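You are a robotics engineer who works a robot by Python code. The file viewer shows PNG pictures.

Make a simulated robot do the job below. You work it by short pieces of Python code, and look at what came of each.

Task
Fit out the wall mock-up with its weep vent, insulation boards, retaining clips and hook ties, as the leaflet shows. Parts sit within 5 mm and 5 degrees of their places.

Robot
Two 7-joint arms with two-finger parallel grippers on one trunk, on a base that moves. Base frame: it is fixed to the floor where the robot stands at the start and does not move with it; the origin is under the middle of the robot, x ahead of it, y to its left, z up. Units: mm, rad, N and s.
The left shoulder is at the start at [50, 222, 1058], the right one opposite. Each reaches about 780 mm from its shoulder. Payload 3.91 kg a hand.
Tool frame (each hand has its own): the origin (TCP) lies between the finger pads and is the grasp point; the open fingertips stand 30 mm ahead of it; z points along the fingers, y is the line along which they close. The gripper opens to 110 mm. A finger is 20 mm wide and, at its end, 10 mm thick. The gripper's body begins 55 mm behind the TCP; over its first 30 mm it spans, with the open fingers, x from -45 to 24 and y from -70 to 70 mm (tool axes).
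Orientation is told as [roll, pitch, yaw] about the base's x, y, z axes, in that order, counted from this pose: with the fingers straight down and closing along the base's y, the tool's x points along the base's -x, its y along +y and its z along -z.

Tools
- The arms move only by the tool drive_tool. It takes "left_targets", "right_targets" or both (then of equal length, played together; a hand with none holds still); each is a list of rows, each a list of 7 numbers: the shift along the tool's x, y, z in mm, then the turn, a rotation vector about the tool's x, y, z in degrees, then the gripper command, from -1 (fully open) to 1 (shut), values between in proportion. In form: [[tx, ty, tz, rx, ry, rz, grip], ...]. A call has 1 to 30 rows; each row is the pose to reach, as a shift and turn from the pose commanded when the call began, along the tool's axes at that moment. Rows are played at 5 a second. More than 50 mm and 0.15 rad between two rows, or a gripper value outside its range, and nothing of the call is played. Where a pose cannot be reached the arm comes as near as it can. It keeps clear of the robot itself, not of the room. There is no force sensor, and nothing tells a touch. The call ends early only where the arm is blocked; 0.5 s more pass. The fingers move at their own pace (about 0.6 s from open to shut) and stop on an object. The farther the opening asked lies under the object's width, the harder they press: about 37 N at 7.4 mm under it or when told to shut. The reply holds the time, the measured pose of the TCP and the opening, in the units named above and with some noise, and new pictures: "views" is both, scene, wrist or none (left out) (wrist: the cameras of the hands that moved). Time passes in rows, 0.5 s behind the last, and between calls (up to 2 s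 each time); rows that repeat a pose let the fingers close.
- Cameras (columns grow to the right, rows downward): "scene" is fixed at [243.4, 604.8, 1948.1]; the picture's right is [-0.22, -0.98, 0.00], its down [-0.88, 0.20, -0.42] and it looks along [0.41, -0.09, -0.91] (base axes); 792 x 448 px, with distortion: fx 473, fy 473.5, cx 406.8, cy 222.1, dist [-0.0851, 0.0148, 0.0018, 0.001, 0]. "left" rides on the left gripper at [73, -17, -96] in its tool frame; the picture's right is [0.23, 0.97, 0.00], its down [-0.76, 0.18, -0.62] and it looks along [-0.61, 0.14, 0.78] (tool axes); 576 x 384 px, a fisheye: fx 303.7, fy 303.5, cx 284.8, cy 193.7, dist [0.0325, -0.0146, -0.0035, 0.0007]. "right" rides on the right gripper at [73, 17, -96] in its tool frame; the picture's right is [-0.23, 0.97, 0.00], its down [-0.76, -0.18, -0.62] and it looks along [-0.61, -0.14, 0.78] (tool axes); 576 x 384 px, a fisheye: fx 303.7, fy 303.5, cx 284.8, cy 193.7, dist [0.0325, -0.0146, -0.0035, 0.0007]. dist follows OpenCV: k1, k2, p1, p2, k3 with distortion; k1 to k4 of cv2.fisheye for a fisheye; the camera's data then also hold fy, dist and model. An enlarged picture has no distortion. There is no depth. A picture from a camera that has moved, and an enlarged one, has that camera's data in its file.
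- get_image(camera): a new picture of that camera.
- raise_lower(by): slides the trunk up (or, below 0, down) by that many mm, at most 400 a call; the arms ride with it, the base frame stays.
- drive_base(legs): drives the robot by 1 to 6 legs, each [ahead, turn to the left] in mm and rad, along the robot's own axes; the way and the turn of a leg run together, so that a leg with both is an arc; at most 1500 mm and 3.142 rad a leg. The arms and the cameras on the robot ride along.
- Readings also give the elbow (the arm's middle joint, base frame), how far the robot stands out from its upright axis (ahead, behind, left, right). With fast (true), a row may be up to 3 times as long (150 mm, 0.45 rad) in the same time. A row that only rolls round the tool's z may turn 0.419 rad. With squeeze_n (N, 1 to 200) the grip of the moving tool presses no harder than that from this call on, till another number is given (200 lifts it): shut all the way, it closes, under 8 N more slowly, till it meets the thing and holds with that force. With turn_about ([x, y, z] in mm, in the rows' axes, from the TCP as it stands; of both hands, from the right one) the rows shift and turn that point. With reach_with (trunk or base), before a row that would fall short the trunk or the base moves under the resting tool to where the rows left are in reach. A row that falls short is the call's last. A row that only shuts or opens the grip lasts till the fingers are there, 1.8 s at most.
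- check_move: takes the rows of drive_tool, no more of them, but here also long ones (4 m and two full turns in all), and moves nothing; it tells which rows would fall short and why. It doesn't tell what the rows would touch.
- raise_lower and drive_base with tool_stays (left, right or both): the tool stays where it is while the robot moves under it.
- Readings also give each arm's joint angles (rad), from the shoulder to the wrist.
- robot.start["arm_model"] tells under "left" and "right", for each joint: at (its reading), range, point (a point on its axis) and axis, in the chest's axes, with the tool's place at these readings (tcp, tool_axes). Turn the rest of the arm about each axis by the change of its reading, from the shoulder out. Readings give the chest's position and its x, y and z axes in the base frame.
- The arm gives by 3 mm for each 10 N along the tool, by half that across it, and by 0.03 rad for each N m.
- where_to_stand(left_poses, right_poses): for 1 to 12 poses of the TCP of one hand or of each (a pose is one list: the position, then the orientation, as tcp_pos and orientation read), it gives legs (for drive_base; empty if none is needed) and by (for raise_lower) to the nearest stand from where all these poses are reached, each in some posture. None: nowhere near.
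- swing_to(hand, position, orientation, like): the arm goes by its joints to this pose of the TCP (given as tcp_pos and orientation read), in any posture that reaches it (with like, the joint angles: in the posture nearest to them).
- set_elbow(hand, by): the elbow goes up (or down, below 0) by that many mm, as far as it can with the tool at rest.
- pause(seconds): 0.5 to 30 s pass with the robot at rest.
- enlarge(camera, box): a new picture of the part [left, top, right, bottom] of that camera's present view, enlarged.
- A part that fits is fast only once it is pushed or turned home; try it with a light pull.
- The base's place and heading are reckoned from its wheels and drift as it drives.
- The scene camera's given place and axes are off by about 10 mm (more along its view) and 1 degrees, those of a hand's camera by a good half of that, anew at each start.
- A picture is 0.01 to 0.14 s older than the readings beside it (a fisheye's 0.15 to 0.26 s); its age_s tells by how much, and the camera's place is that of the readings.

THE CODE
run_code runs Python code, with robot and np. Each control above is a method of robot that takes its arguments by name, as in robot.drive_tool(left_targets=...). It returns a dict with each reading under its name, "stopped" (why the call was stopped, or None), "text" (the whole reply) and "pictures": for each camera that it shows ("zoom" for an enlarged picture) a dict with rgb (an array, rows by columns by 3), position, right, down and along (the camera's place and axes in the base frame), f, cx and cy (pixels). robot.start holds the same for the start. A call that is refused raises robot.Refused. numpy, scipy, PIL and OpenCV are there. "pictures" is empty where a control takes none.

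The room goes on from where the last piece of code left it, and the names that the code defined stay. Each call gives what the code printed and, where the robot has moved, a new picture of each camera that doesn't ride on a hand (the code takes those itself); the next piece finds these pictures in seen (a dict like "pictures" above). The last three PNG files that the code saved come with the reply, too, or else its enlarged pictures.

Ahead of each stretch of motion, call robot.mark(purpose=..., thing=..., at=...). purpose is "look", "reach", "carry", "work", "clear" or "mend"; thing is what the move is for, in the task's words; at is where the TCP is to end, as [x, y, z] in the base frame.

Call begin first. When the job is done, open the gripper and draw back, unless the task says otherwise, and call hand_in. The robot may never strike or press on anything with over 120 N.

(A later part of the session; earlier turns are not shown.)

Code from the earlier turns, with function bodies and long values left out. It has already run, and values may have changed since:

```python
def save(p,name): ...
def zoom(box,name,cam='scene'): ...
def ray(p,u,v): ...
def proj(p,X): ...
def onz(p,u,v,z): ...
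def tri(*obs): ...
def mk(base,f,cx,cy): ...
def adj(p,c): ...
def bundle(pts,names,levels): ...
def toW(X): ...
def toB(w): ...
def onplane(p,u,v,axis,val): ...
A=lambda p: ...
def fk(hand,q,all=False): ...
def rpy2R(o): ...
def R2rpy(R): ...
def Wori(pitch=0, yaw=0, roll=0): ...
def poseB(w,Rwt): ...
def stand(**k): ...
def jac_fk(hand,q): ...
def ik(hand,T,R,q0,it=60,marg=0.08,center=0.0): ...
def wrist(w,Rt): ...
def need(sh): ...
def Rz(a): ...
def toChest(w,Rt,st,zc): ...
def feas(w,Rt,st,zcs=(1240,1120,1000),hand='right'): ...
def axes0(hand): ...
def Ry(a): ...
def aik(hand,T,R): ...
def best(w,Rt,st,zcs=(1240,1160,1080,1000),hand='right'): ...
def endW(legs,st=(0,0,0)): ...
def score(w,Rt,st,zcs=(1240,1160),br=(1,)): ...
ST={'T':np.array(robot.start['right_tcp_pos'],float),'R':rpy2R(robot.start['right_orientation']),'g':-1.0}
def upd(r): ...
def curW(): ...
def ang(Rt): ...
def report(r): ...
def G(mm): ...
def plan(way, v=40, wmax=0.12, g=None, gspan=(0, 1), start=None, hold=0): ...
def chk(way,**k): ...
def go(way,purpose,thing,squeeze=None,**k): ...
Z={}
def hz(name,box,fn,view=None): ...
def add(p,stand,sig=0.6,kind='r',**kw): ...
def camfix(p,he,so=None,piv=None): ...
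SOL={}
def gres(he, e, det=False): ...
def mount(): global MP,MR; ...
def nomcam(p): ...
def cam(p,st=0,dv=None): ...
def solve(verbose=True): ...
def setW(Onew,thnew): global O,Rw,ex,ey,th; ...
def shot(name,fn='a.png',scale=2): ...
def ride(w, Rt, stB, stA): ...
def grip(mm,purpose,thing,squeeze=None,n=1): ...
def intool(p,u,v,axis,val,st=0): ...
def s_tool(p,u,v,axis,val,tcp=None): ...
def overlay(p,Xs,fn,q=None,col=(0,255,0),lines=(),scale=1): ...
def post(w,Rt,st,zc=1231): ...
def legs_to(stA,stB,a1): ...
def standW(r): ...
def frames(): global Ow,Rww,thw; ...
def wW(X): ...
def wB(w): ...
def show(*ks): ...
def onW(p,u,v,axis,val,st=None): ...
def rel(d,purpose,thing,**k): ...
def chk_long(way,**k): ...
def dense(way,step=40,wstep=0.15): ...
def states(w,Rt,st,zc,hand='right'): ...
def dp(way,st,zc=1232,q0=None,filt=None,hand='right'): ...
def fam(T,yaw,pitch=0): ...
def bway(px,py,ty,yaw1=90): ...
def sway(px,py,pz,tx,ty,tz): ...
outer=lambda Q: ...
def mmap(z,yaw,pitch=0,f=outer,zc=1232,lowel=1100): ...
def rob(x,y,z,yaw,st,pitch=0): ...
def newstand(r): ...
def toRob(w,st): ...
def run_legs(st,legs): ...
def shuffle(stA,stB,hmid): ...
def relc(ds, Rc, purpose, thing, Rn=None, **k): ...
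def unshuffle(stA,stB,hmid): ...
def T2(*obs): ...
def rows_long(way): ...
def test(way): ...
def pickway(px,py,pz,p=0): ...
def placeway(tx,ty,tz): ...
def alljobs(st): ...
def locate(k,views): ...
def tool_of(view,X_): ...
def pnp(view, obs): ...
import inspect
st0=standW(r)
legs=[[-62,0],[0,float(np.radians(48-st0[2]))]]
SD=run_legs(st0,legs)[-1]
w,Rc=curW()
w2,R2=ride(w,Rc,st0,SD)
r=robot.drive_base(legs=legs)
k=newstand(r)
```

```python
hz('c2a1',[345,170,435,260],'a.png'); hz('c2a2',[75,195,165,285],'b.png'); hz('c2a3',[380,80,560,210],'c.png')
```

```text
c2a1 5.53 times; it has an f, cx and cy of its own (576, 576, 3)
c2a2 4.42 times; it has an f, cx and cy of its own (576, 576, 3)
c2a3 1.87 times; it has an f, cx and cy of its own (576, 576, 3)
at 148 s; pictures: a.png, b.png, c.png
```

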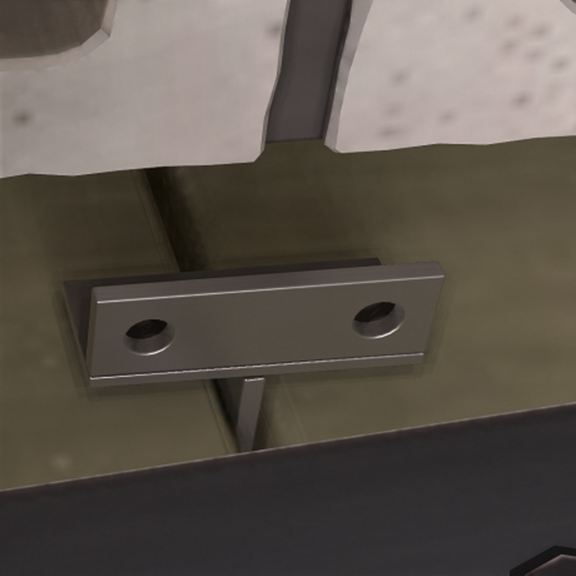

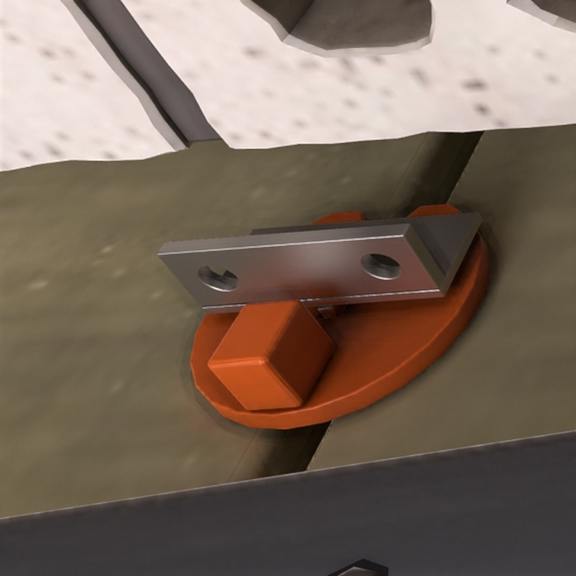

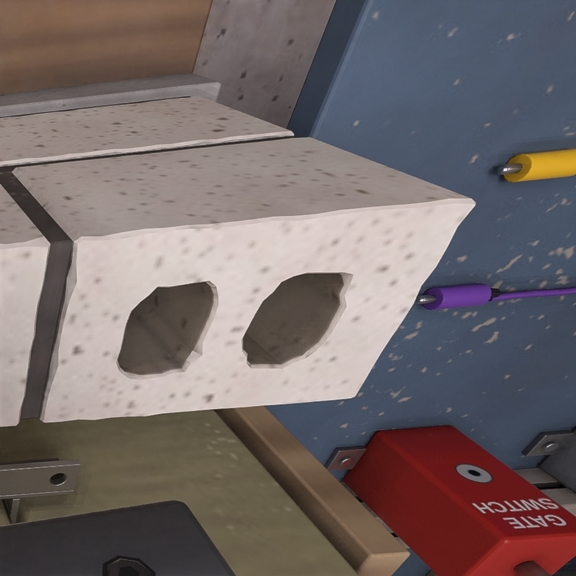

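```python
add('c2a1',k,sig=0.4,aLh_r=(149,336),aLh_l=(379,319.5),aL_br=(90,377),aLw_p=(255,379))
add('c2a2',k,sig=0.6,aRh_r=(218,278),aRh_l=(380,266),aR_fr=(161,254),aR_fl=(405,236),aR_bl=(443,292))
add('c2a3',k,sig=1.2,brickFL=(474,203),brickBL=(356,397),jLl=(77,240),jLr=(50,243))
locate(k,['c2a']); report(r); print(standW(r))
pnp('c2a',[('c2a1','aLh_r',149,336),('c2a1','aLh_l',379,319.5),('c2a1','aL_br',90,377),('c2a2','aRh_r',218,278),('c2a2','aRh_l',380,266),('c2a3','brickFL',474,203),('c2a3','brickBL',356,397)])
hz('c2a4',[190,70,370,230],'a.png')
```

```text
stand [-0.95  5.02  1.33] view [[ 0.   -0.    0.   -0.01  0.    0.  ]] [('aLh_r', 0.1), ('aLh_l', 0.1), ('aL_br', 1.4), ('aLw_p', 0.4), ('aRh_r', 0.4), ('aRh_l', 0.4), ('aR_fr', 0.7), ('aR_fl', 0.6), ('aR_bl', 0.7), ('brickFL', 1.0), ('brickBL', 1.6), ('jLl', 0.8), ('jLr', 0.8)]
W [ -14.54   49.26 1073.4 ] pitch,yaw,roll [ 0.8   7.31 -0.23] width 12.9 q [ 1.48  0.63 -1.34  1.82 -1.62  1.76 -1.26] elbowW [  82.45 -218.54 1209.9 ] chest z 1230.5 stopped None
[-397.58 -179.07   47.76]
TCP by picture [ -14.21   48.65 1073.16] [ 0.89  7.37 -0.23] minus reading [ 0.33 -0.61 -0.24  0.01 -0.09  0.07] cost 28.1
c2a4 2.95 times; it has an f, cx and cy of its own (576, 576, 3)
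at 148 s; pictures: a.png
```

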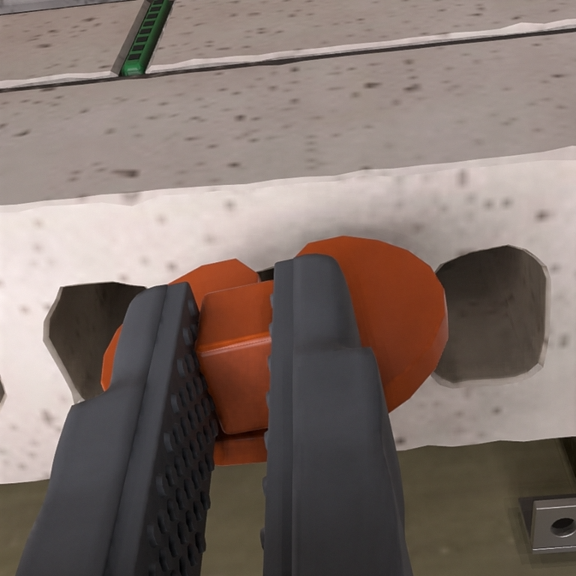

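```python
Rc=Wori(0.8,0,0)
way=[((85,140,1066),Wori(0.8,1,0)),((126,152.3,1050),Rc)]
chk(way,v=35,hold=1)
r=go(way,'carry','retaining clip',v=35,hold=1)
p=shot('c2b','a.png')
```

```text
8 rows: every row is in reach
W [ 125.9   152.58 1048.7 ] pitch,yaw,roll [0.92 0.2  0.  ] width 12.9 q [ 1.52  0.29 -1.4   0.83 -1.73  1.65 -1.78] elbowW [  43.44 -122.84 1216.1 ] chest z 1230.5 stopped None
at 150 s; pictures: scene, a.png
```

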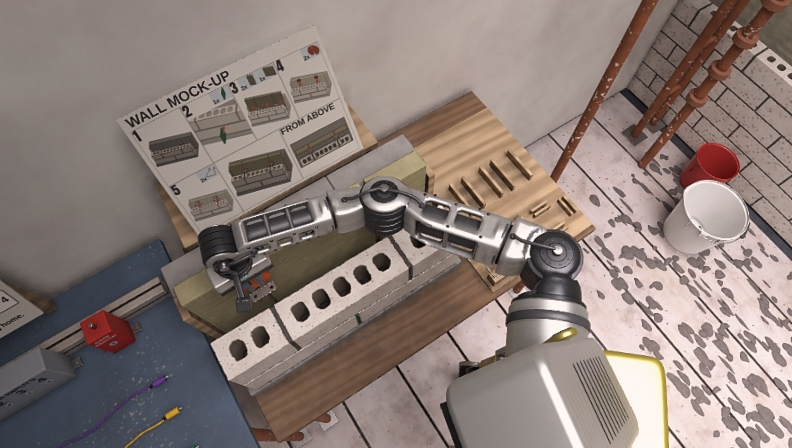

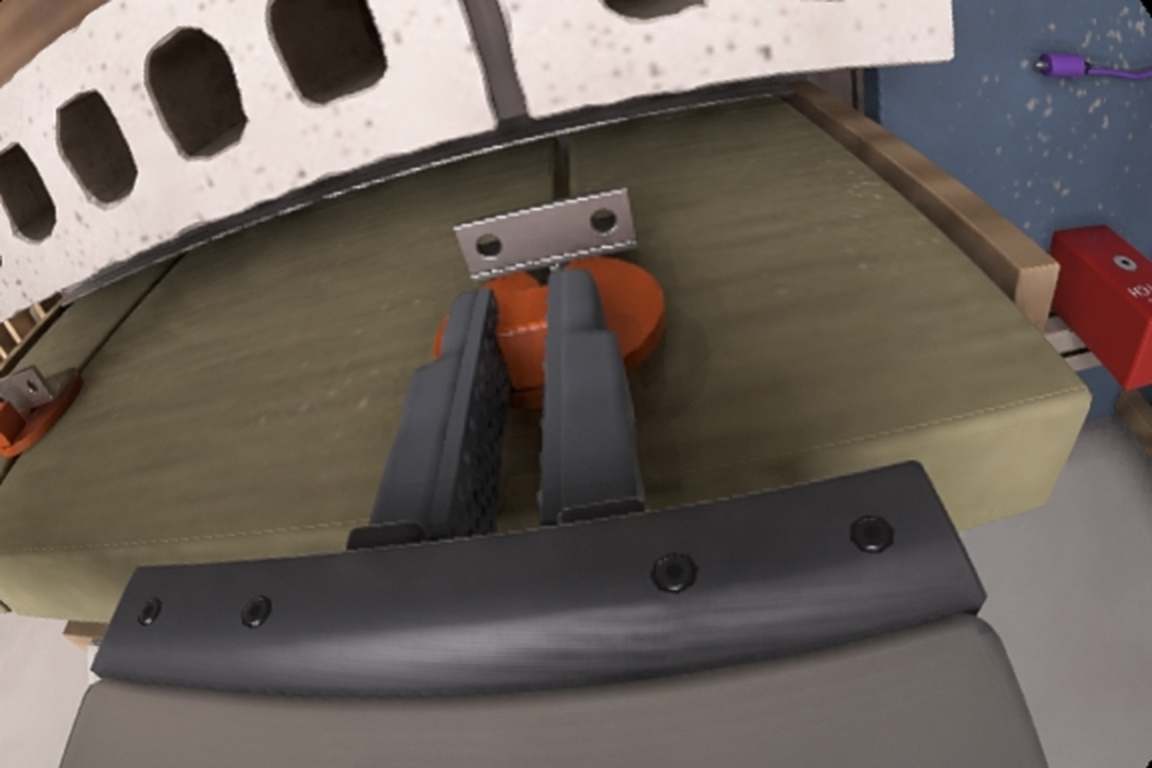

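```python
hz('c2b1',[220,75,330,185],'a.png'); hz('c2b2',[440,0,520,80],'b.png'); hz('c2b3',[0,160,80,240],'c.png')
```

```text
c2b1 4.89 times; it has an f, cx and cy of its own (576, 576, 3)
c2b2 3.23 times; it has an f, cx and cy of its own (576, 576, 3)
c2b3 3.43 times; it has an f, cx and cy of its own (576, 576, 3)
at 150 s; pictures: a.png, b.png, c.png
```

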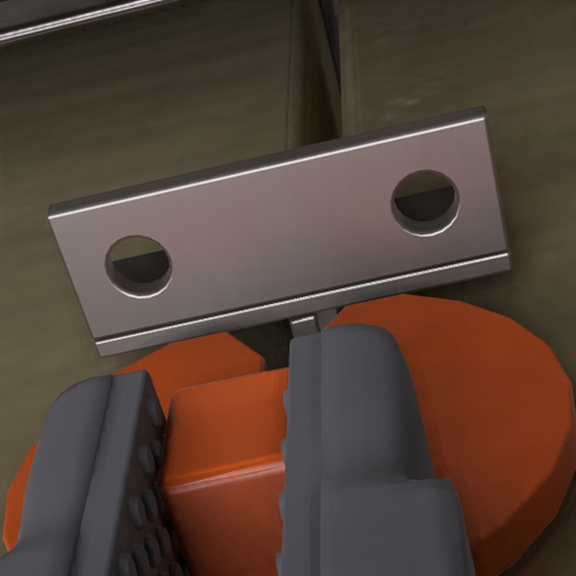

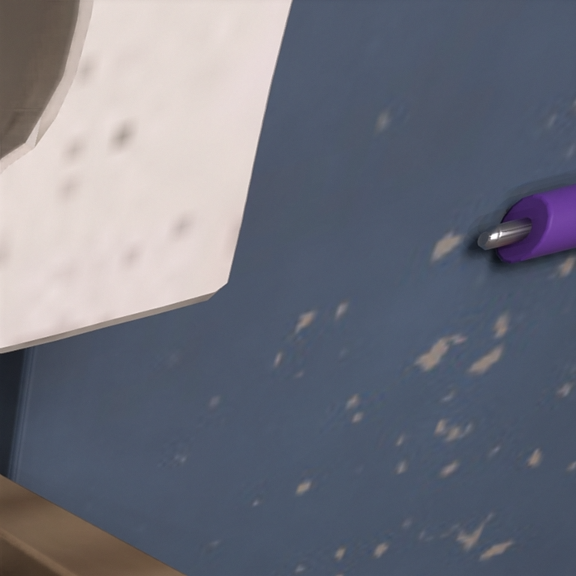

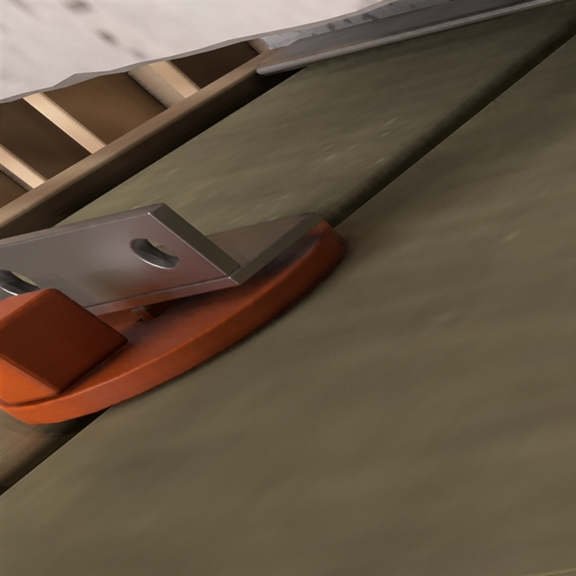

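```python
ob=[('c2b1','aLh_r',139,267),('c2b1','aLh_l',425,203),('c2b1','aLw_p',303,320),('c2b1',(119,122.2,961.2),49,217),('c2b1',(119,181.3,961.2),485,117),('c2b3','aRh_l',155,253)]
wt,Rt=pnp('c2b',ob)
for nm,(u,v) in dict(fr=(49,217),fl=(485,117),br=(100,357),bl=(510,269),bendr=(96,343),bendl=(508,254),web=(303,320)).items():
    print(nm,onW('c2b1',u,v,2,961.2))
for nm,(u,v) in dict(tipR=(225,332),tipR2=(262,356),tipL=(350,304),tipL2=(325,322),tipL3=(400,293)).items():
    print(nm,[ (z,intool(Z['c2b1'],u,v,2,z).round(1)) for z in (76,80)])
print(intool(Z['c2b1'],175,392,2,28),intool(Z['c2b1'],288,368,2,28))
```

```text
TCP by picture [ 121.86  151.35 1050.63] [ 0.92 -0.06 -0.2 ] minus reading [-4.04 -1.24  1.93 -0.2  -0.01 -0.27] cost 6.5
fr [122.42 124.88 961.2 ]
fl [122.21 182.96 961.2 ]
br [143.81 124.66 961.2 ]
bl [143.62 182.89 961.2 ]
bendr [141.58 124.83 961.2 ]
bendl [141.39 182.96 961.2 ]
web [144.7  153.81 961.2 ]
tipR [(76, array([-10.8,  -7.5,  76. ])), (80, array([-12.8,  -8.3,  80. ]))]
tipR2 [(76, array([-15.3,  -3.7,  76. ])), (80, array([-17.4,  -4.4,  80. ]))]
tipL [(76, array([-10.7,   9.2,  76. ])), (80, array([-12.7,   8.8,  80. ]))]
tipL2 [(76, array([-12.4,   5.5,  76. ])), (80, array([-14.4,   5. ,  80. ]))]
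tipL3 [(76, array([-10.6,  15.8,  76. ])), (80, array([-12.6,  15.5,  80. ]))]
[ 7.94 -4.62 28.  ] [ 7.97  6.69 28.  ]
at 150 s; pictures: none, as the robot has not moved
```

```python
print(intool(Z['c2b1'],303,320,2,89.4))
r=relc([7.4,0.2,-4.5],Rc,'carry','retaining clip',v=8,hold=1)
p=shot('c2c',None); hz('c2c1',[220,75,330,185],'a.png')
```

```text
[-18.2    0.94  89.4 ]
W [ 131.06  153.46 1046.6 ] pitch,yaw,roll [0.46 0.26 0.06] width 12.9 q [ 1.51  0.28 -1.4   0.79 -1.73  1.64 -1.82] elbowW [  44.12 -120.54 1219.1 ] chest z 1230.5 stopped None
c2c1 4.89 times; it has an f, cx and cy of its own (576, 576, 3)
at 151 s; pictures: scene, a.png
```

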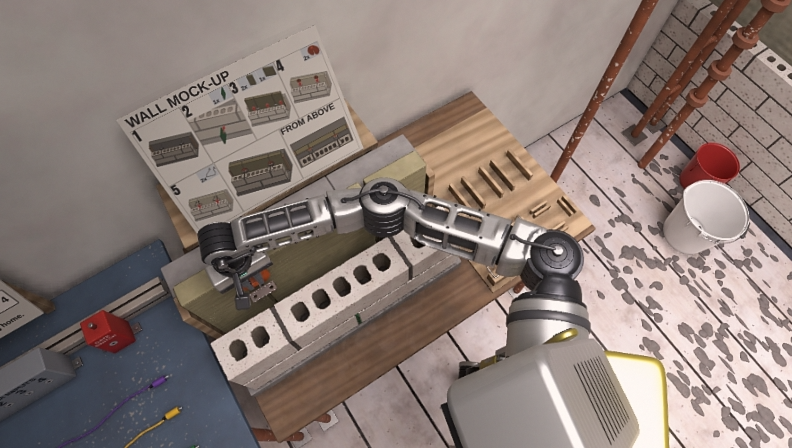

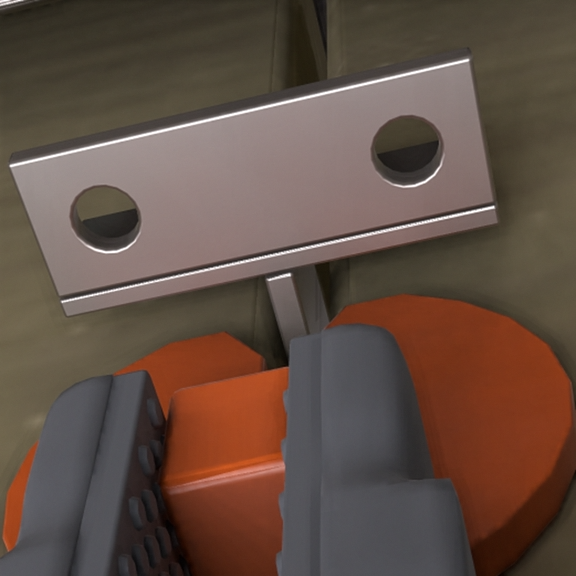

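```python
ob=[('c2c1','aLh_r',106,219),('c2c1','aLh_l',407,151),('c2c1','aLw_p',279,276),('c2c1',(119,122.6,961.2),10,165),('c2c1',(119,181.0,961.2),471,58)]
wt,Rt=pnp('c2c',ob)
zz=wt[2]-961.2
for nm,(u,v) in dict(br=(66,317),bl=(498,223),web=(279,276),web2=(293,335)).items(): print(nm,intool(Z['c2c1'],u,v,2,zz))
for t in [(-12.8,-8.3,80),(-12.7,8.8,80),(-18.7,0.3,80),(-20,0,20)]: print(wt+Rt@np.array(t))
```

```text
TCP by picture [ 132.03  151.86 1046.09] [0.47 0.38 0.07] minus reading [ 0.97 -1.61 -0.51  0.01 -0.01  0.12] cost 3.0
br [ -7.9  -29.99  84.89]
bl [-8.04 29.17 84.89]
web [-8.71 -0.41 84.89]
web2 [-17.61  -0.74  84.89]
[145.54 143.75 966.19]
[145.32 160.84 966.21]
[151.38 152.38 966.25]
[ 152.19  152.02 1026.26]
at 151 s; pictures: none, as the robot has not moved
```

```python
r=relc([[-1.5,-0.4,-5],[-1.6,-0.4,-24],[-1.6,-0.4,-39]],Rc,'work','retaining clip',v=8,hold=1)
p=shot('c2d',None); hz('c2d1',[170,30,370,230],'a.png')
```

```text
W [ 130.64  152.23 1006.6 ] pitch,yaw,roll [0.63 0.09 0.06] width 12.9 q [ 1.45  0.29 -1.42  0.81 -1.75  1.57 -1.81] elbowW [  42.11 -123.34 1201.5 ] chest z 1230.5 stopped None
c2d1 2.51 times; it has an f, cx and cy of its own (576, 576, 3)
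at 152 s; pictures: scene, a.png
```

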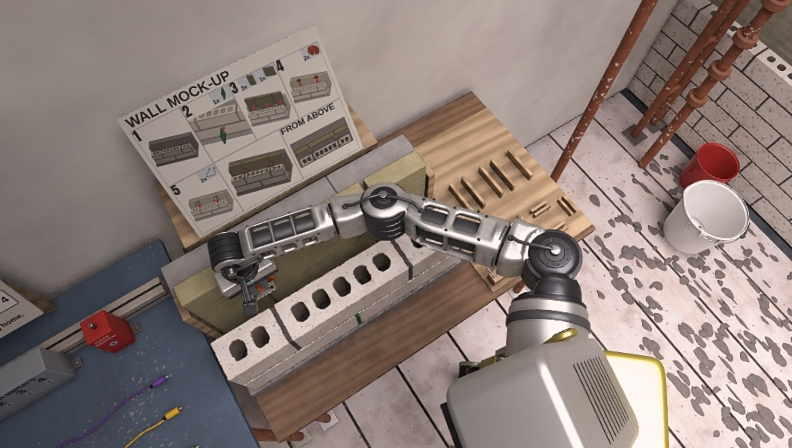

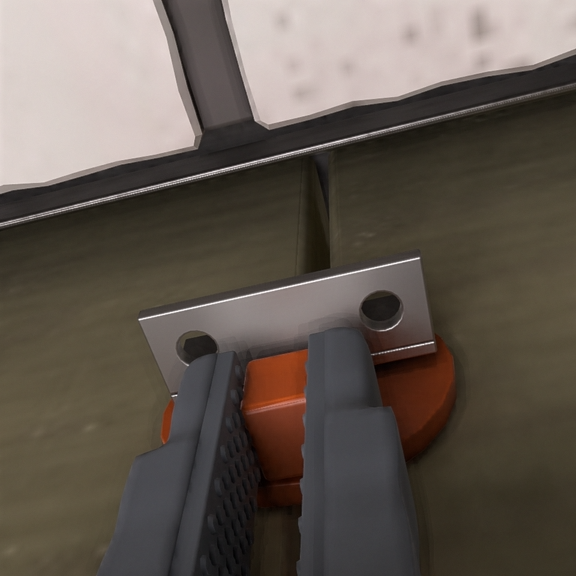

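```python
ob=[('c2d1','aLh_l',381,310),('c2d1',(119,122.6,961.2),139,320),('c2d1',(119,181.0,961.2),419,258),('c2d1',(140.5,181.0,961.2),437,352)]
pnp('c2d',ob)
r=relc([0,0,-5.5],Rc,'work','retaining clip',v=6,hold=1)
p=shot('c2e',None); hz('c2e1',[170,30,370,230],'a.png')
```

```text
TCP by picture [ 131.96  150.8  1006.5 ] [ 0.63 -0.12  0.04] minus reading [ 1.32 -1.44 -0.1  -0.01  0.01 -0.21] cost 2.8
W [ 130.77  151.98 1004.8 ] pitch,yaw,roll [0.86 0.14 0.23] width 12.9 q [ 1.45  0.29 -1.42  0.8  -1.75  1.56 -1.81] elbowW [  40.28 -123.14 1197.3 ] chest z 1230.6 stopped None
c2e1 2.51 times; it has an f, cx and cy of its own (576, 576, 3)
at 153 s; pictures: scene, a.png
```

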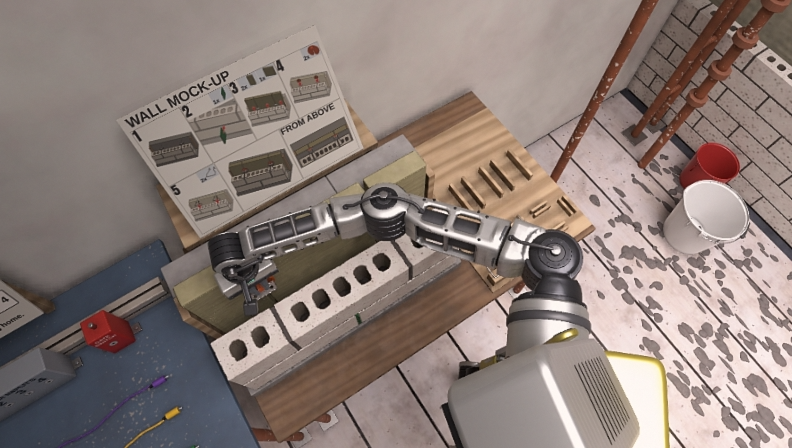

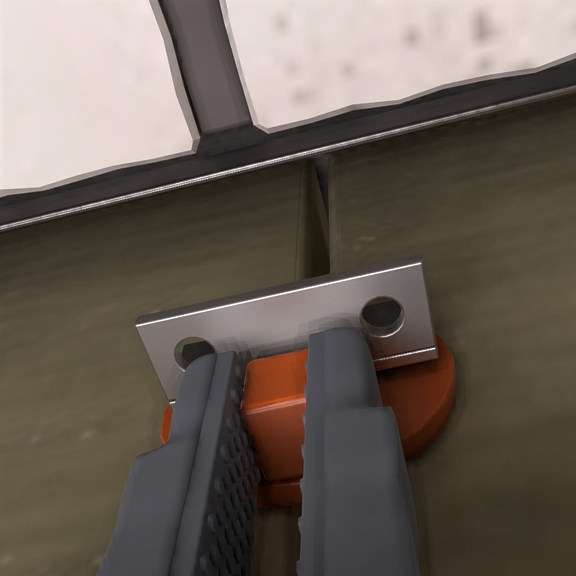

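```python
r=relc([0,0,2.5],Rc,'clear','retaining clip',v=6,g=G(30),hold=1)
p=shot('c2f',None); hz('c2f1',[170,30,370,230],'a.png')
st0=standW(r); print(st0)
R0=Wori(0,0,0)
def jobs(stB):
    out=[]
    for ty,ay in [(-398.5,151.8),(-508,151.8),(-398.5,-151.8),(-508,-151.8)]:
        way=[((20,-120,1060),R0),((-20,-330,1040),R0),((-64,ty,900),R0),((-64,ty,790),R0),((-64,ty,900),R0),((-30,-370,1040),R0),((40,-200,1050),R0),((48,ay,1045),R0),((48,ay,989),R0)]
        out.append(test([ride(w,R_,stB,st0) for w,R_ in way]))
    return out
for h in (27,30,33,36,39):
    print(h,jobs(np.array([st0[0],st0[1],h])))
```

```text
W [ 131.18  151.63 1005.  ] pitch,yaw,roll [1.09 0.09 0.11] width 29.7 q [ 1.45  0.29 -1.42  0.81 -1.75  1.57 -1.8 ] elbowW [  42.55 -123.28 1196.6 ] chest z 1230.4 stopped None
c2f1 2.51 times; it has an f, cx and cy of its own (576, 576, 3)
[-397.58 -179.07   47.87]
27 ['(row 8: joint 2 at its end (1 is at the shoulder); short by ', '(row 8: joint 2 at its end (1 is at the shoulder); short by ', 'ok', 'ok']
30 ['(row 6: joint 4 at its end (1 is at the shoulder); short by ', 'ok', '(row 6: joint 4 at its end (1 is at the shoulder); short by ', 'ok']
33 ['(row 3: joint 4 at its end (1 is at the shoulder); short by ', '(row 3: joint 4 at its end (1 is at the shoulder); short by ', '(row 3: joint 4 at its end (1 is at the shoulder); short by ', '(row 3: joint 4 at its end (1 is at the shoulder); short by ']
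36 ['(row 2: joint 4 at its end (1 is at the shoulder); short by ', '(row 2: joint 4 at its end (1 is at the shoulder); short by ', '(row 2: joint 4 at its end (1 is at the shoulder); short by ', '(row 2: joint 4 at its end (1 is at the shoulder); short by ']
39 ['(row 2: joint 4 at its end (1 is at the shoulder); short by ', '(row 2: joint 4 at its end (1 is at the shoulder); short by ', '(row 2: joint 4 at its end (1 is at the shoulder); short by ', '(row 2: joint 4 at its end (1 is at the shoulder); short by ']
at 154 s; pictures: scene, a.png
```

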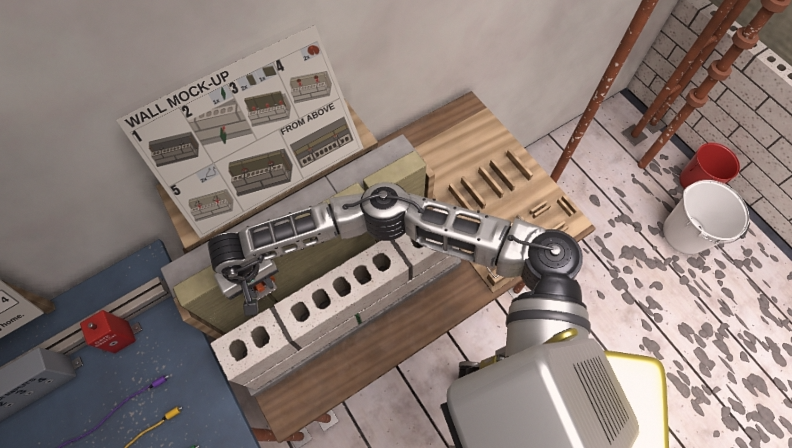

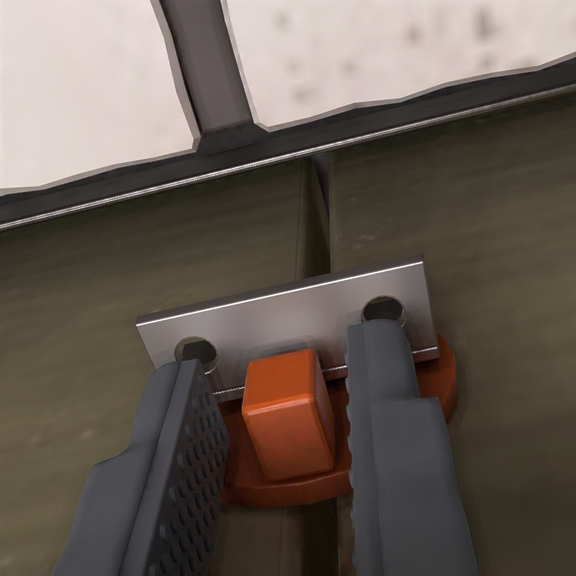

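```python
def tieway(ty,ay,R0=Wori(0,0,0)):
    down=[((60,-120,1060),R0),((55,-380,1050),R0),((-20,min(ty,-420),930),R0),((-64,ty,850),R0),((-64,ty,790),R0)]
    up=[((-64,ty,850),R0),((-20,min(ty,-420),930),R0),((55,-400,1045),R0),((48,-250,1050),R0),((48,ay,1045),R0),((48,ay,989),R0)]
    return down+up
def jobs(stB):
    return [test([ride(w,R_,stB,st0) for w,R_ in tieway(ty,ay)])[:24] for ty,ay in [(-398.5,151.8),(-508,151.8),(-398.5,-151.8),(-508,-151.8)]]
for h in (27,29,31,33,35,37,39):
    print(h,jobs(np.array([st0[0],st0[1],h])))
```

```text
27 ['(row 10: joint 2 at its ', '(row 10: joint 2 at its ', 'ok', 'ok']
29 ['ok', 'ok', 'ok', 'ok']
31 ['ok', 'ok', 'ok', 'ok']
33 ['ok', 'ok', 'ok', 'ok']
35 ['ok', 'ok', 'ok', 'ok']
37 ['ok', 'ok', 'ok', 'ok']
39 ['ok', 'ok', 'ok', 'ok']
at 154 s; pictures: scene
```

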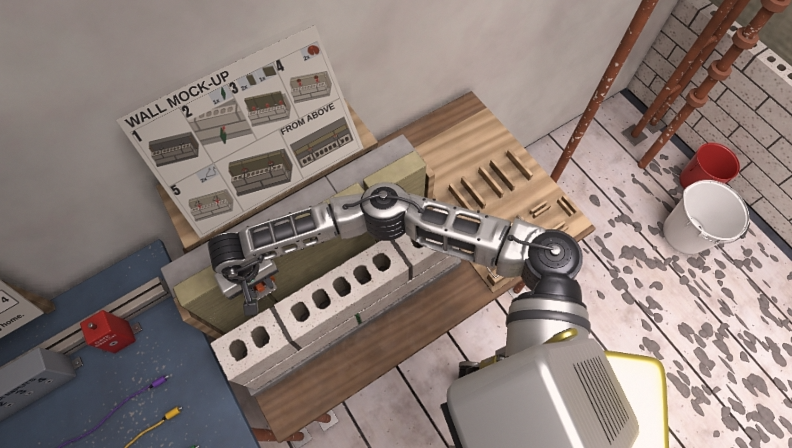

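```python
w,_=curW()
r=go([((w[0]-2,w[1],1032),Wori(0.8,0,0)),((100,146,1060),Wori(0.5,2,0)),((40,120,1075),Wori(0,6,0))],'clear','retaining clip',v=35)
st0=standW(r); legs=[[0,float(np.radians(34-st0[2]))]]
SE=run_legs(st0,legs)[-1]; w,Rc=curW(); w2,R2=ride(w,Rc,st0,SE); print(w2,ang(R2))
robot.mark(purpose='reach',thing='hook tie',at=[float(x) for x in toB(w2)])
r=robot.drive_base(legs=legs); upd(r); report(r); print(standW(r)); k=newstand(r); print(k)
```

```text
W [  41.41  120.74 1073.4 ] pitch,yaw,roll [-0.11  5.82 -0.  ] width 29.7 q [ 1.51  0.45 -1.37  1.36 -1.66  1.73 -1.51] elbowW [  68.32 -162.06 1218.  ] chest z 1231.3 stopped None
[ 100.49    6.74 1073.4 ] [-0.11 -8.06  0.  ]
W [  99.43    7.04 1073.9 ] pitch,yaw,roll [-0.17 -7.93  0.  ] width 29.7 q [ 1.51  0.45 -1.37  1.36 -1.66  1.74 -1.51] elbowW [  57.22 -274.92 1218.6 ] chest z 1231.3 stopped None
[-401.64 -181.39   33.83]
7
at 157 s; pictures: scene
```

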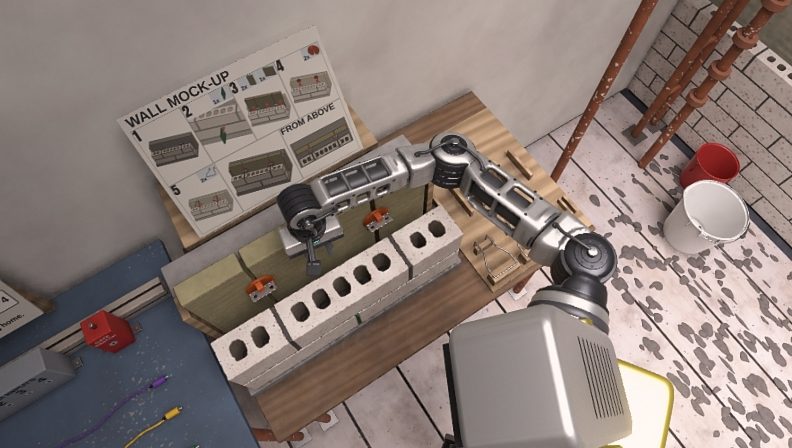

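```python
p=shot('t0','a.png'); zoom([175,155,255,235],'b.png'); zoom([280,105,365,185],'c.png')
```

```text
b.png 5.46 times; it has an f, cx and cy of its own 2582.5 1462.7 376.2
c.png 5.48 times; it has an f, cx and cy of its own 2593.9 863.0 650.5
at 157 s; pictures: a.png, b.png, c.png
```

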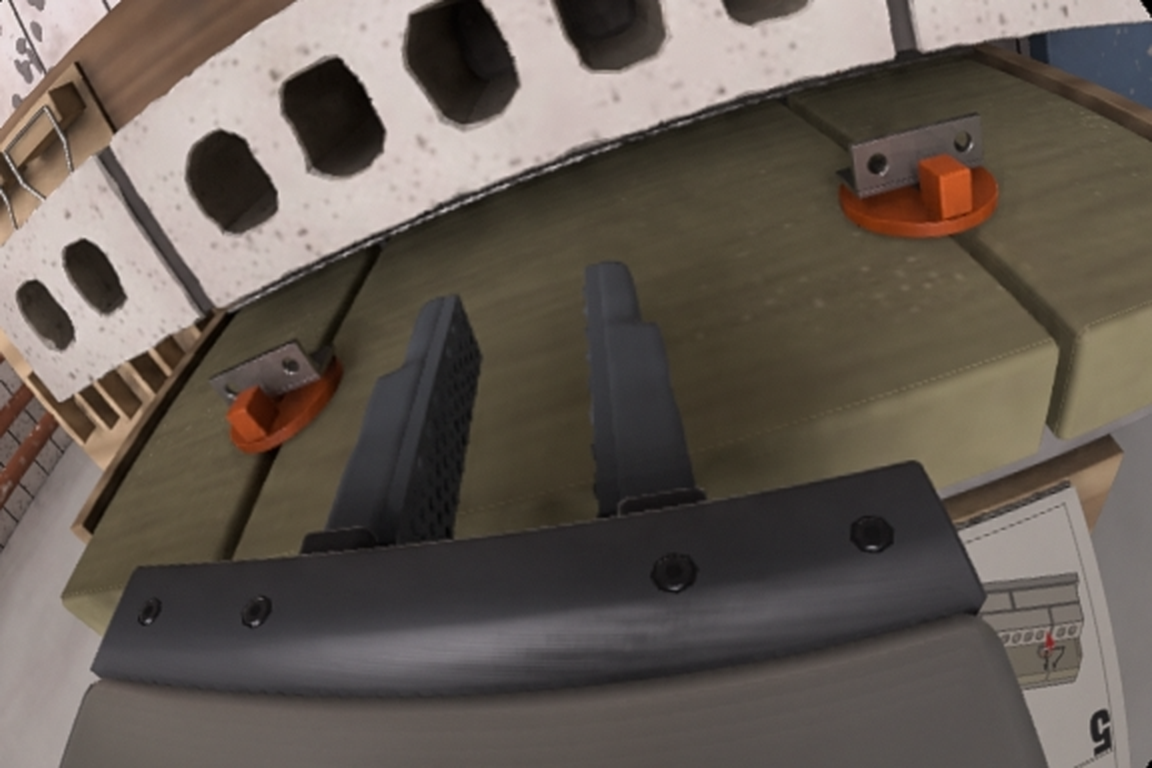

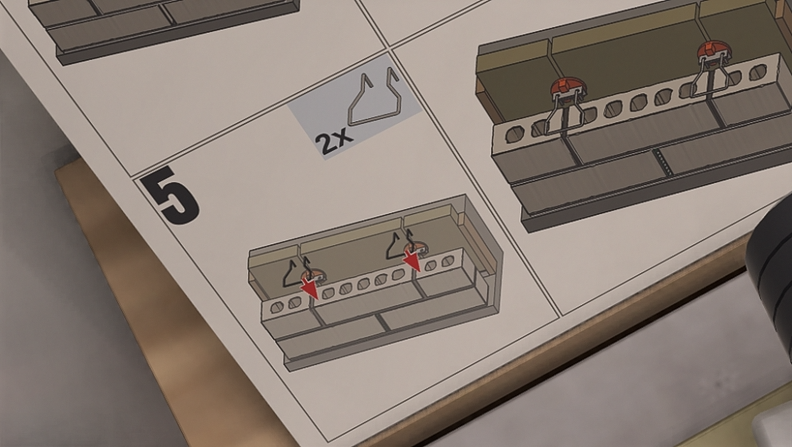

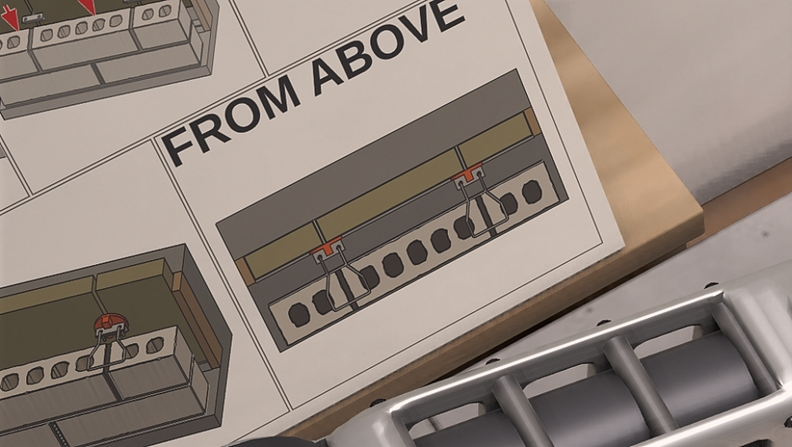

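```python
hz('t01',[410,40,505,130],'a.png'); hz('t02',[95,155,180,235],'b.png'); hz('t03',[0,20,110,210],'c.png')
```

```text
t01 3.56 times; it has an f, cx and cy of its own (576, 576, 3)
t02 5.29 times; it has an f, cx and cy of its own (576, 576, 3)
t03 1.79 times; it has an f, cx and cy of its own (576, 576, 3)
at 157 s; pictures: a.png, b.png, c.png
```

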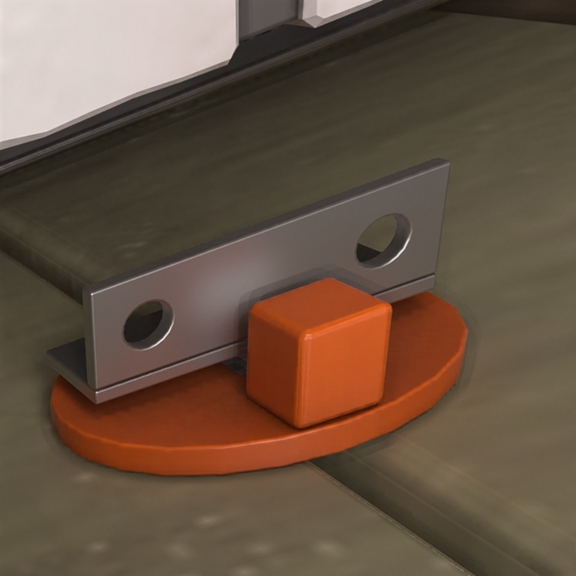

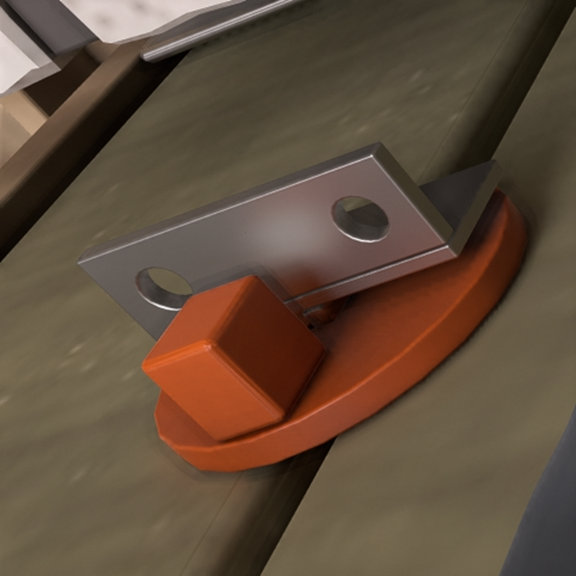

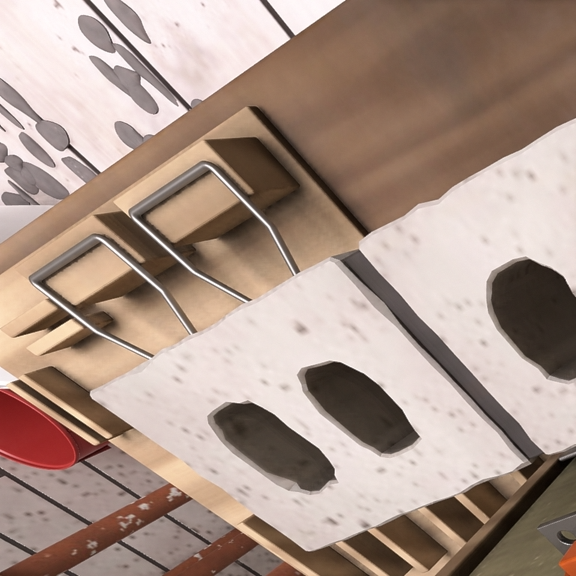

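```python
add('t01',k,sig=0.4,aLh_r=(148,324),aLh_l=(383,240),aL_br=(97,403))
add('t02',k,sig=0.4,aRh_r=(165,288),aRh_l=(361,219),aR_fr=(79,263),aR_fl=(376,155),aR_bl=(457,256))
add('t03',k,sig=1.0,tie1L=(207,165),tie1R=(132,212),tie2L=(97,239),tie2R=(33,279),brickFR=(91,393),brickBR=(308,550))
locate(k,['t0']); report(r); print(standW(r))
print('left tab',onW('t01',302,332,1,145),onW('t01',392,305,1,159)); print('right tab',onW('t02',209,345,1,-145),onW('t02',143,366,1,-159))
R0=Wori(0,0,0)
way=[((65,-150,1068),Wori(0,-4,0)),((55,-370,1050),R0),((-20,-412,940),R0),((-64,-398.5,850),R0)]
rows=chk(way,v=45,g=G(100),gspan=(0.3,0.9),hold=1)
for p_,R_ in ST['path']: print(p_)
```

```text
stand [-0.21  4.53  1.26] view [[ 0.    0.18 -0.23 -0.04  0.11  0.07]] [('aLh_r', 0.4), ('aLh_l', 0.3), ('aL_br', 0.4), ('aRh_r', 0.2), ('aRh_l', 0.1), ('aR_fr', 0.4), ('aR_fl', 0.7), ('aR_bl', 0.3), ('tie1L', 0.3), ('tie1R', 0.8), ('tie2L', 1.7), ('tie2R', 0.6), ('brickFR', 1.0), ('brickBR', 0.2)]
W [ 100.14    5.81 1073.9 ] pitch,yaw,roll [-0.17 -8.    0.  ] width 29.7 q [ 1.51  0.45 -1.37  1.36 -1.66  1.74 -1.51] elbowW [  57.58 -276.09 1218.6 ] chest z 1231.3 stopped None
[-401.17 -182.     33.76]
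left tab [127.59 145.   986.19] [128.61 159.   985.6 ]
right tab [ 126.38 -145.    989.13] [ 127.   -159.    987.43]
17 rows: every row is in reach
[  95.53   -9.46 1073.57]
[  85.53  -43.92 1072.59]
[  74.85  -86.44 1070.98]
[  67.16 -129.58 1069.01]
[  63.49 -173.23 1066.9 ]
[  61.74 -217.03 1064.97]
[  60.63 -260.84 1062.8 ]
[  59.55 -304.6  1059.86]
[  57.57 -348.15 1054.98]
[  46.09 -383.96 1037.2 ]
[  22.27 -399.77 1004.04]
[  -2.05 -409.08  968.77]
[ -24.8  -411.91  931.45]
[ -44.84 -408.73  892.58]
[ -58.71 -402.31  862.34]
[ -64.  -398.5  850. ]
at 157 s; pictures: scene
```

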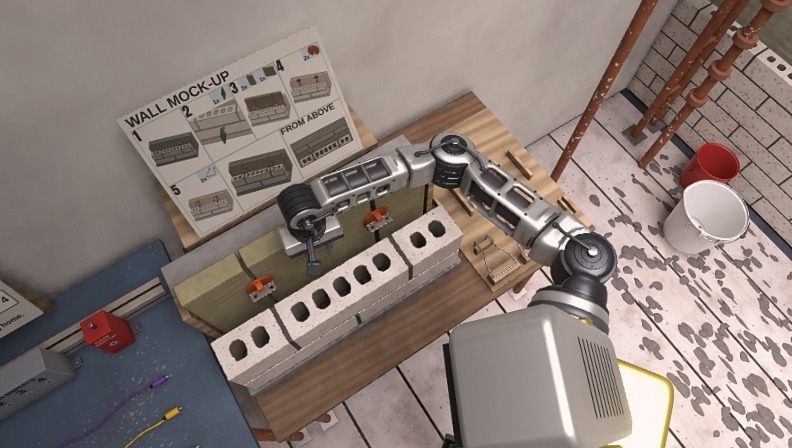

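```python
way=[((65,-150,1068),Wori(0,-4,0)),((55,-370,1050),R0),((-20,-408,940),R0),((-64,-398.5,832),R0)]
chk(way,v=45,g=G(96),gspan=(0.3,0.9),hold=2)
r=go(way,'reach','hook tie',v=45,g=G(96),gspan=(0.3,0.9),hold=2)
p=shot('t1','a.png')
```

```text
18 rows: every row is in reach
W [ -65.05 -398.48  830.7 ] pitch,yaw,roll [-0.06 -0.04  0.11] width 96.1 q [ 0.99  1.69 -2.06  2.3  -2.4   0.81 -1.61] elbowW [ -83.71 -594.81 1233.3 ] chest z 1229.9 stopped None
at 161 s; pictures: scene, a.png
```

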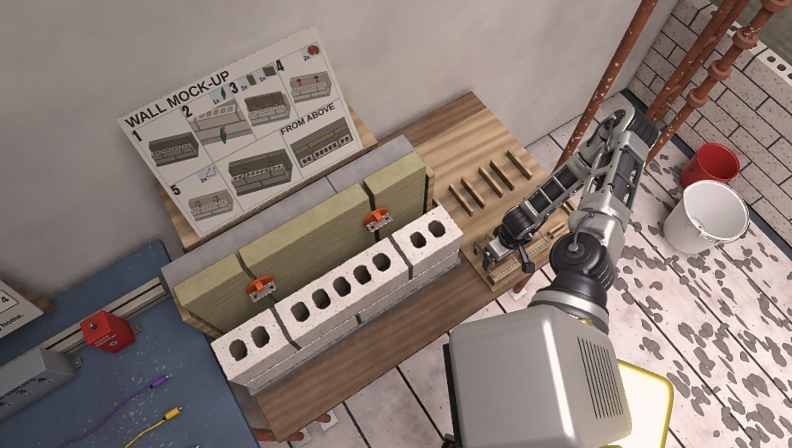

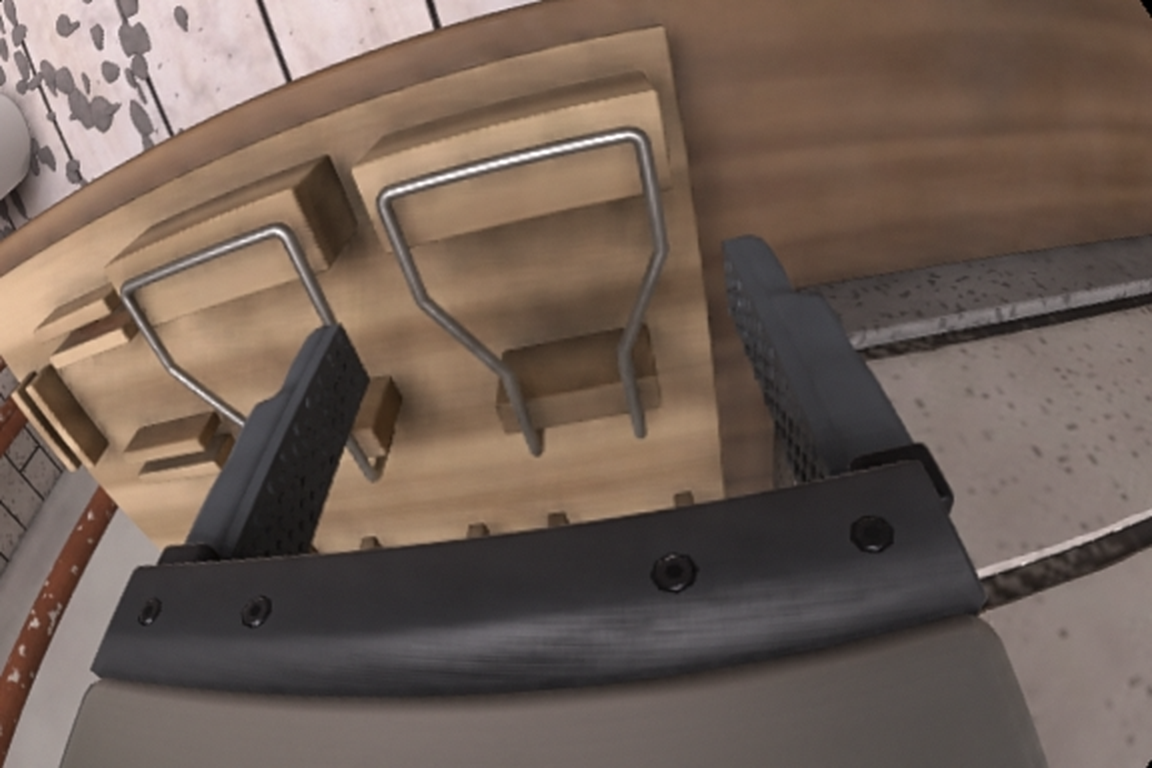

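```python
hz('t11',[170,40,370,240],'a.png'); hz('t12',[240,155,340,245],'b.png'); hz('t13',[45,70,215,250],'c.png')
```

```text
t11 2.54 times; it has an f, cx and cy of its own (576, 576, 3)
t12 5.66 times; it has an f, cx and cy of its own (576, 576, 3)
t13 2.28 times; it has an f, cx and cy of its own (576, 576, 3)
at 161 s; pictures: a.png, b.png, c.png
```

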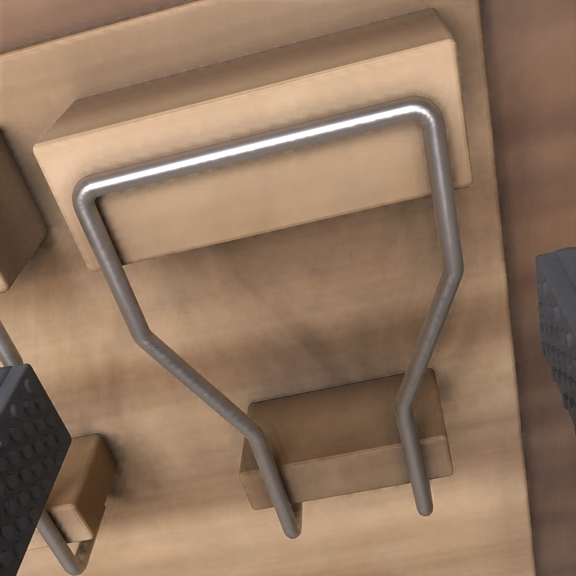

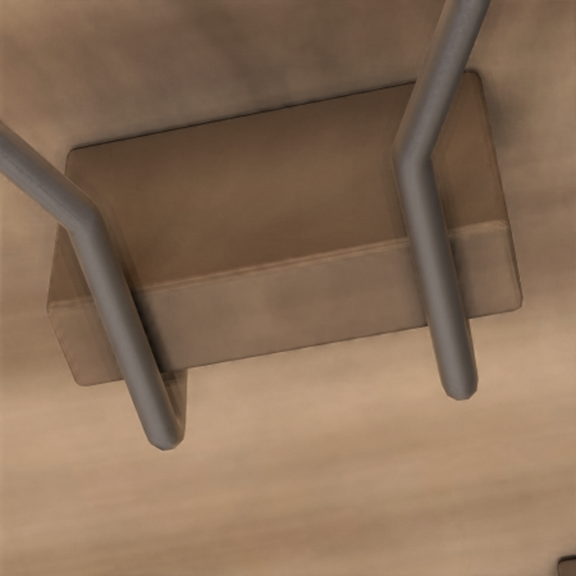

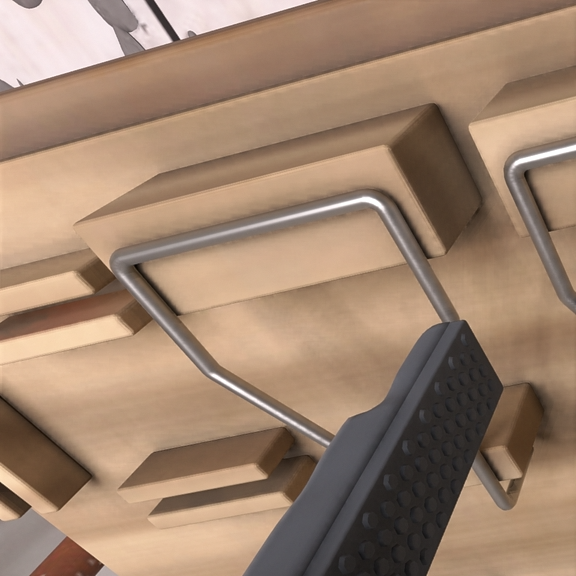

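```python
pts=dict(cR=(80,191),cL=(432,106),bR=(142,339),bL=(454,272),nR=(257,435),nL=(404,409),hR=(292,531),hL=(424,509),mR=(111,265),mL=(444,195))
for z_ in (766.3,):
    for n,(u,v) in pts.items(): print(n,onW('t11',u,v,2,z_),intool(Z['t11'],u,v,2,ST['T'][2]-z_))
for n,(u,v) in dict(a=(34,147),b=(456,40),c=(471,184),d=(88,268),e=(241,474),f=(446,434),g=(452,472),h=(253,509)).items(): print(n,onW('t11',u,v,2,764.3))
for n,(u,v) in dict(hR=(165,433),hL=(461,383)).items(): print(n,onW('t12',u,v,2,766.3))
for n,(u,v) in dict(cR=(116,260),cL=(380,198),bR=(211,371),hL=(508,503)).items(): print(n,onW('t13',u,v,2,766.3))
pnp('t1',[('t11','tie1R',84,194),('t11','tie1L',429,111),('t12','tie1HookR',165,433),('t12','tie1HookL',461,383),('t13','tie2R',120,262),('t13','tie2L',378,201),('t13','tie2HookL',508,503)])
```

```text
cR [ -93.56 -437.54  766.3 ] [ 28.41 -39.22  64.4 ]
cL [ -93.41 -362.07  766.3 ] [28.35 36.26 64.4 ]
bR [ -56.55 -438.39  766.3 ] [ -8.64 -40.07  64.4 ]
bL [ -56.65 -362.5   766.3 ] [-8.41 35.86 64.4 ]
nR [ -21.89 -419.77  766.3 ] [-43.3  -21.41  64.4 ]
nL [ -21.22 -380.21  766.3 ] [-43.89  18.17  64.4 ]
hR [  14.91 -420.    766.3 ] [-80.15 -21.62  64.4 ]
hL [  15.23 -380.66  766.3 ] [-80.37  17.75  64.4 ]
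mR [ -76.25 -437.94  766.3 ] [ 11.09 -39.62  64.4 ]
mL [ -74.94 -362.24  766.3 ] [ 9.89 36.1  64.4 ]
a [-103.74 -443.67  764.3 ]
b [-103.68 -355.66  764.3 ]
c [ -75.19 -356.12  764.3 ]
d [ -75.99 -444.16  764.3 ]
e [  -8.21 -428.67  764.3 ]
f [  -8.92 -370.69  764.3 ]
g [   4.89 -370.9   764.3 ]
h [   5.46 -429.3   764.3 ]
hR [  14.93 -419.91  766.3 ]
hL [  15.13 -380.24  766.3 ]
cR [ -93.84 -546.93  766.3 ]
cL [ -93.29 -471.97  766.3 ]
bR [ -57.37 -547.75  766.3 ]
hL [  14.66 -488.28  766.3 ]
TCP by picture [ -64.68 -397.49  830.96] [ 0.21 -0.07  0.09] minus reading [ 0.36  0.99  0.26 -0.02 -0.26 -0.03] cost 11.9
at 161 s; pictures: none, as the robot has not moved
```

```python
r=relc([[2.2,-1.4,-20],[2.6,-1.6,-38.7]],R0,'reach','hook tie',v=14,g=G(90),hold=1)
p=shot('t2',None); hz('t21',[130,30,430,290],'a.png')
```

```text
W [ -60.47 -399.62  793.2 ] pitch,yaw,roll [-0.06  0.13  0.  ] width 90.2 q [ 0.94  1.56 -2.1   2.18 -2.49  0.72 -1.49] elbowW [ -57.15 -578.96 1213.4 ] chest z 1229.9 stopped None
t21 1.59 times; it has an f, cx and cy of its own (576, 576, 3)
at 162 s; pictures: scene, a.png
```

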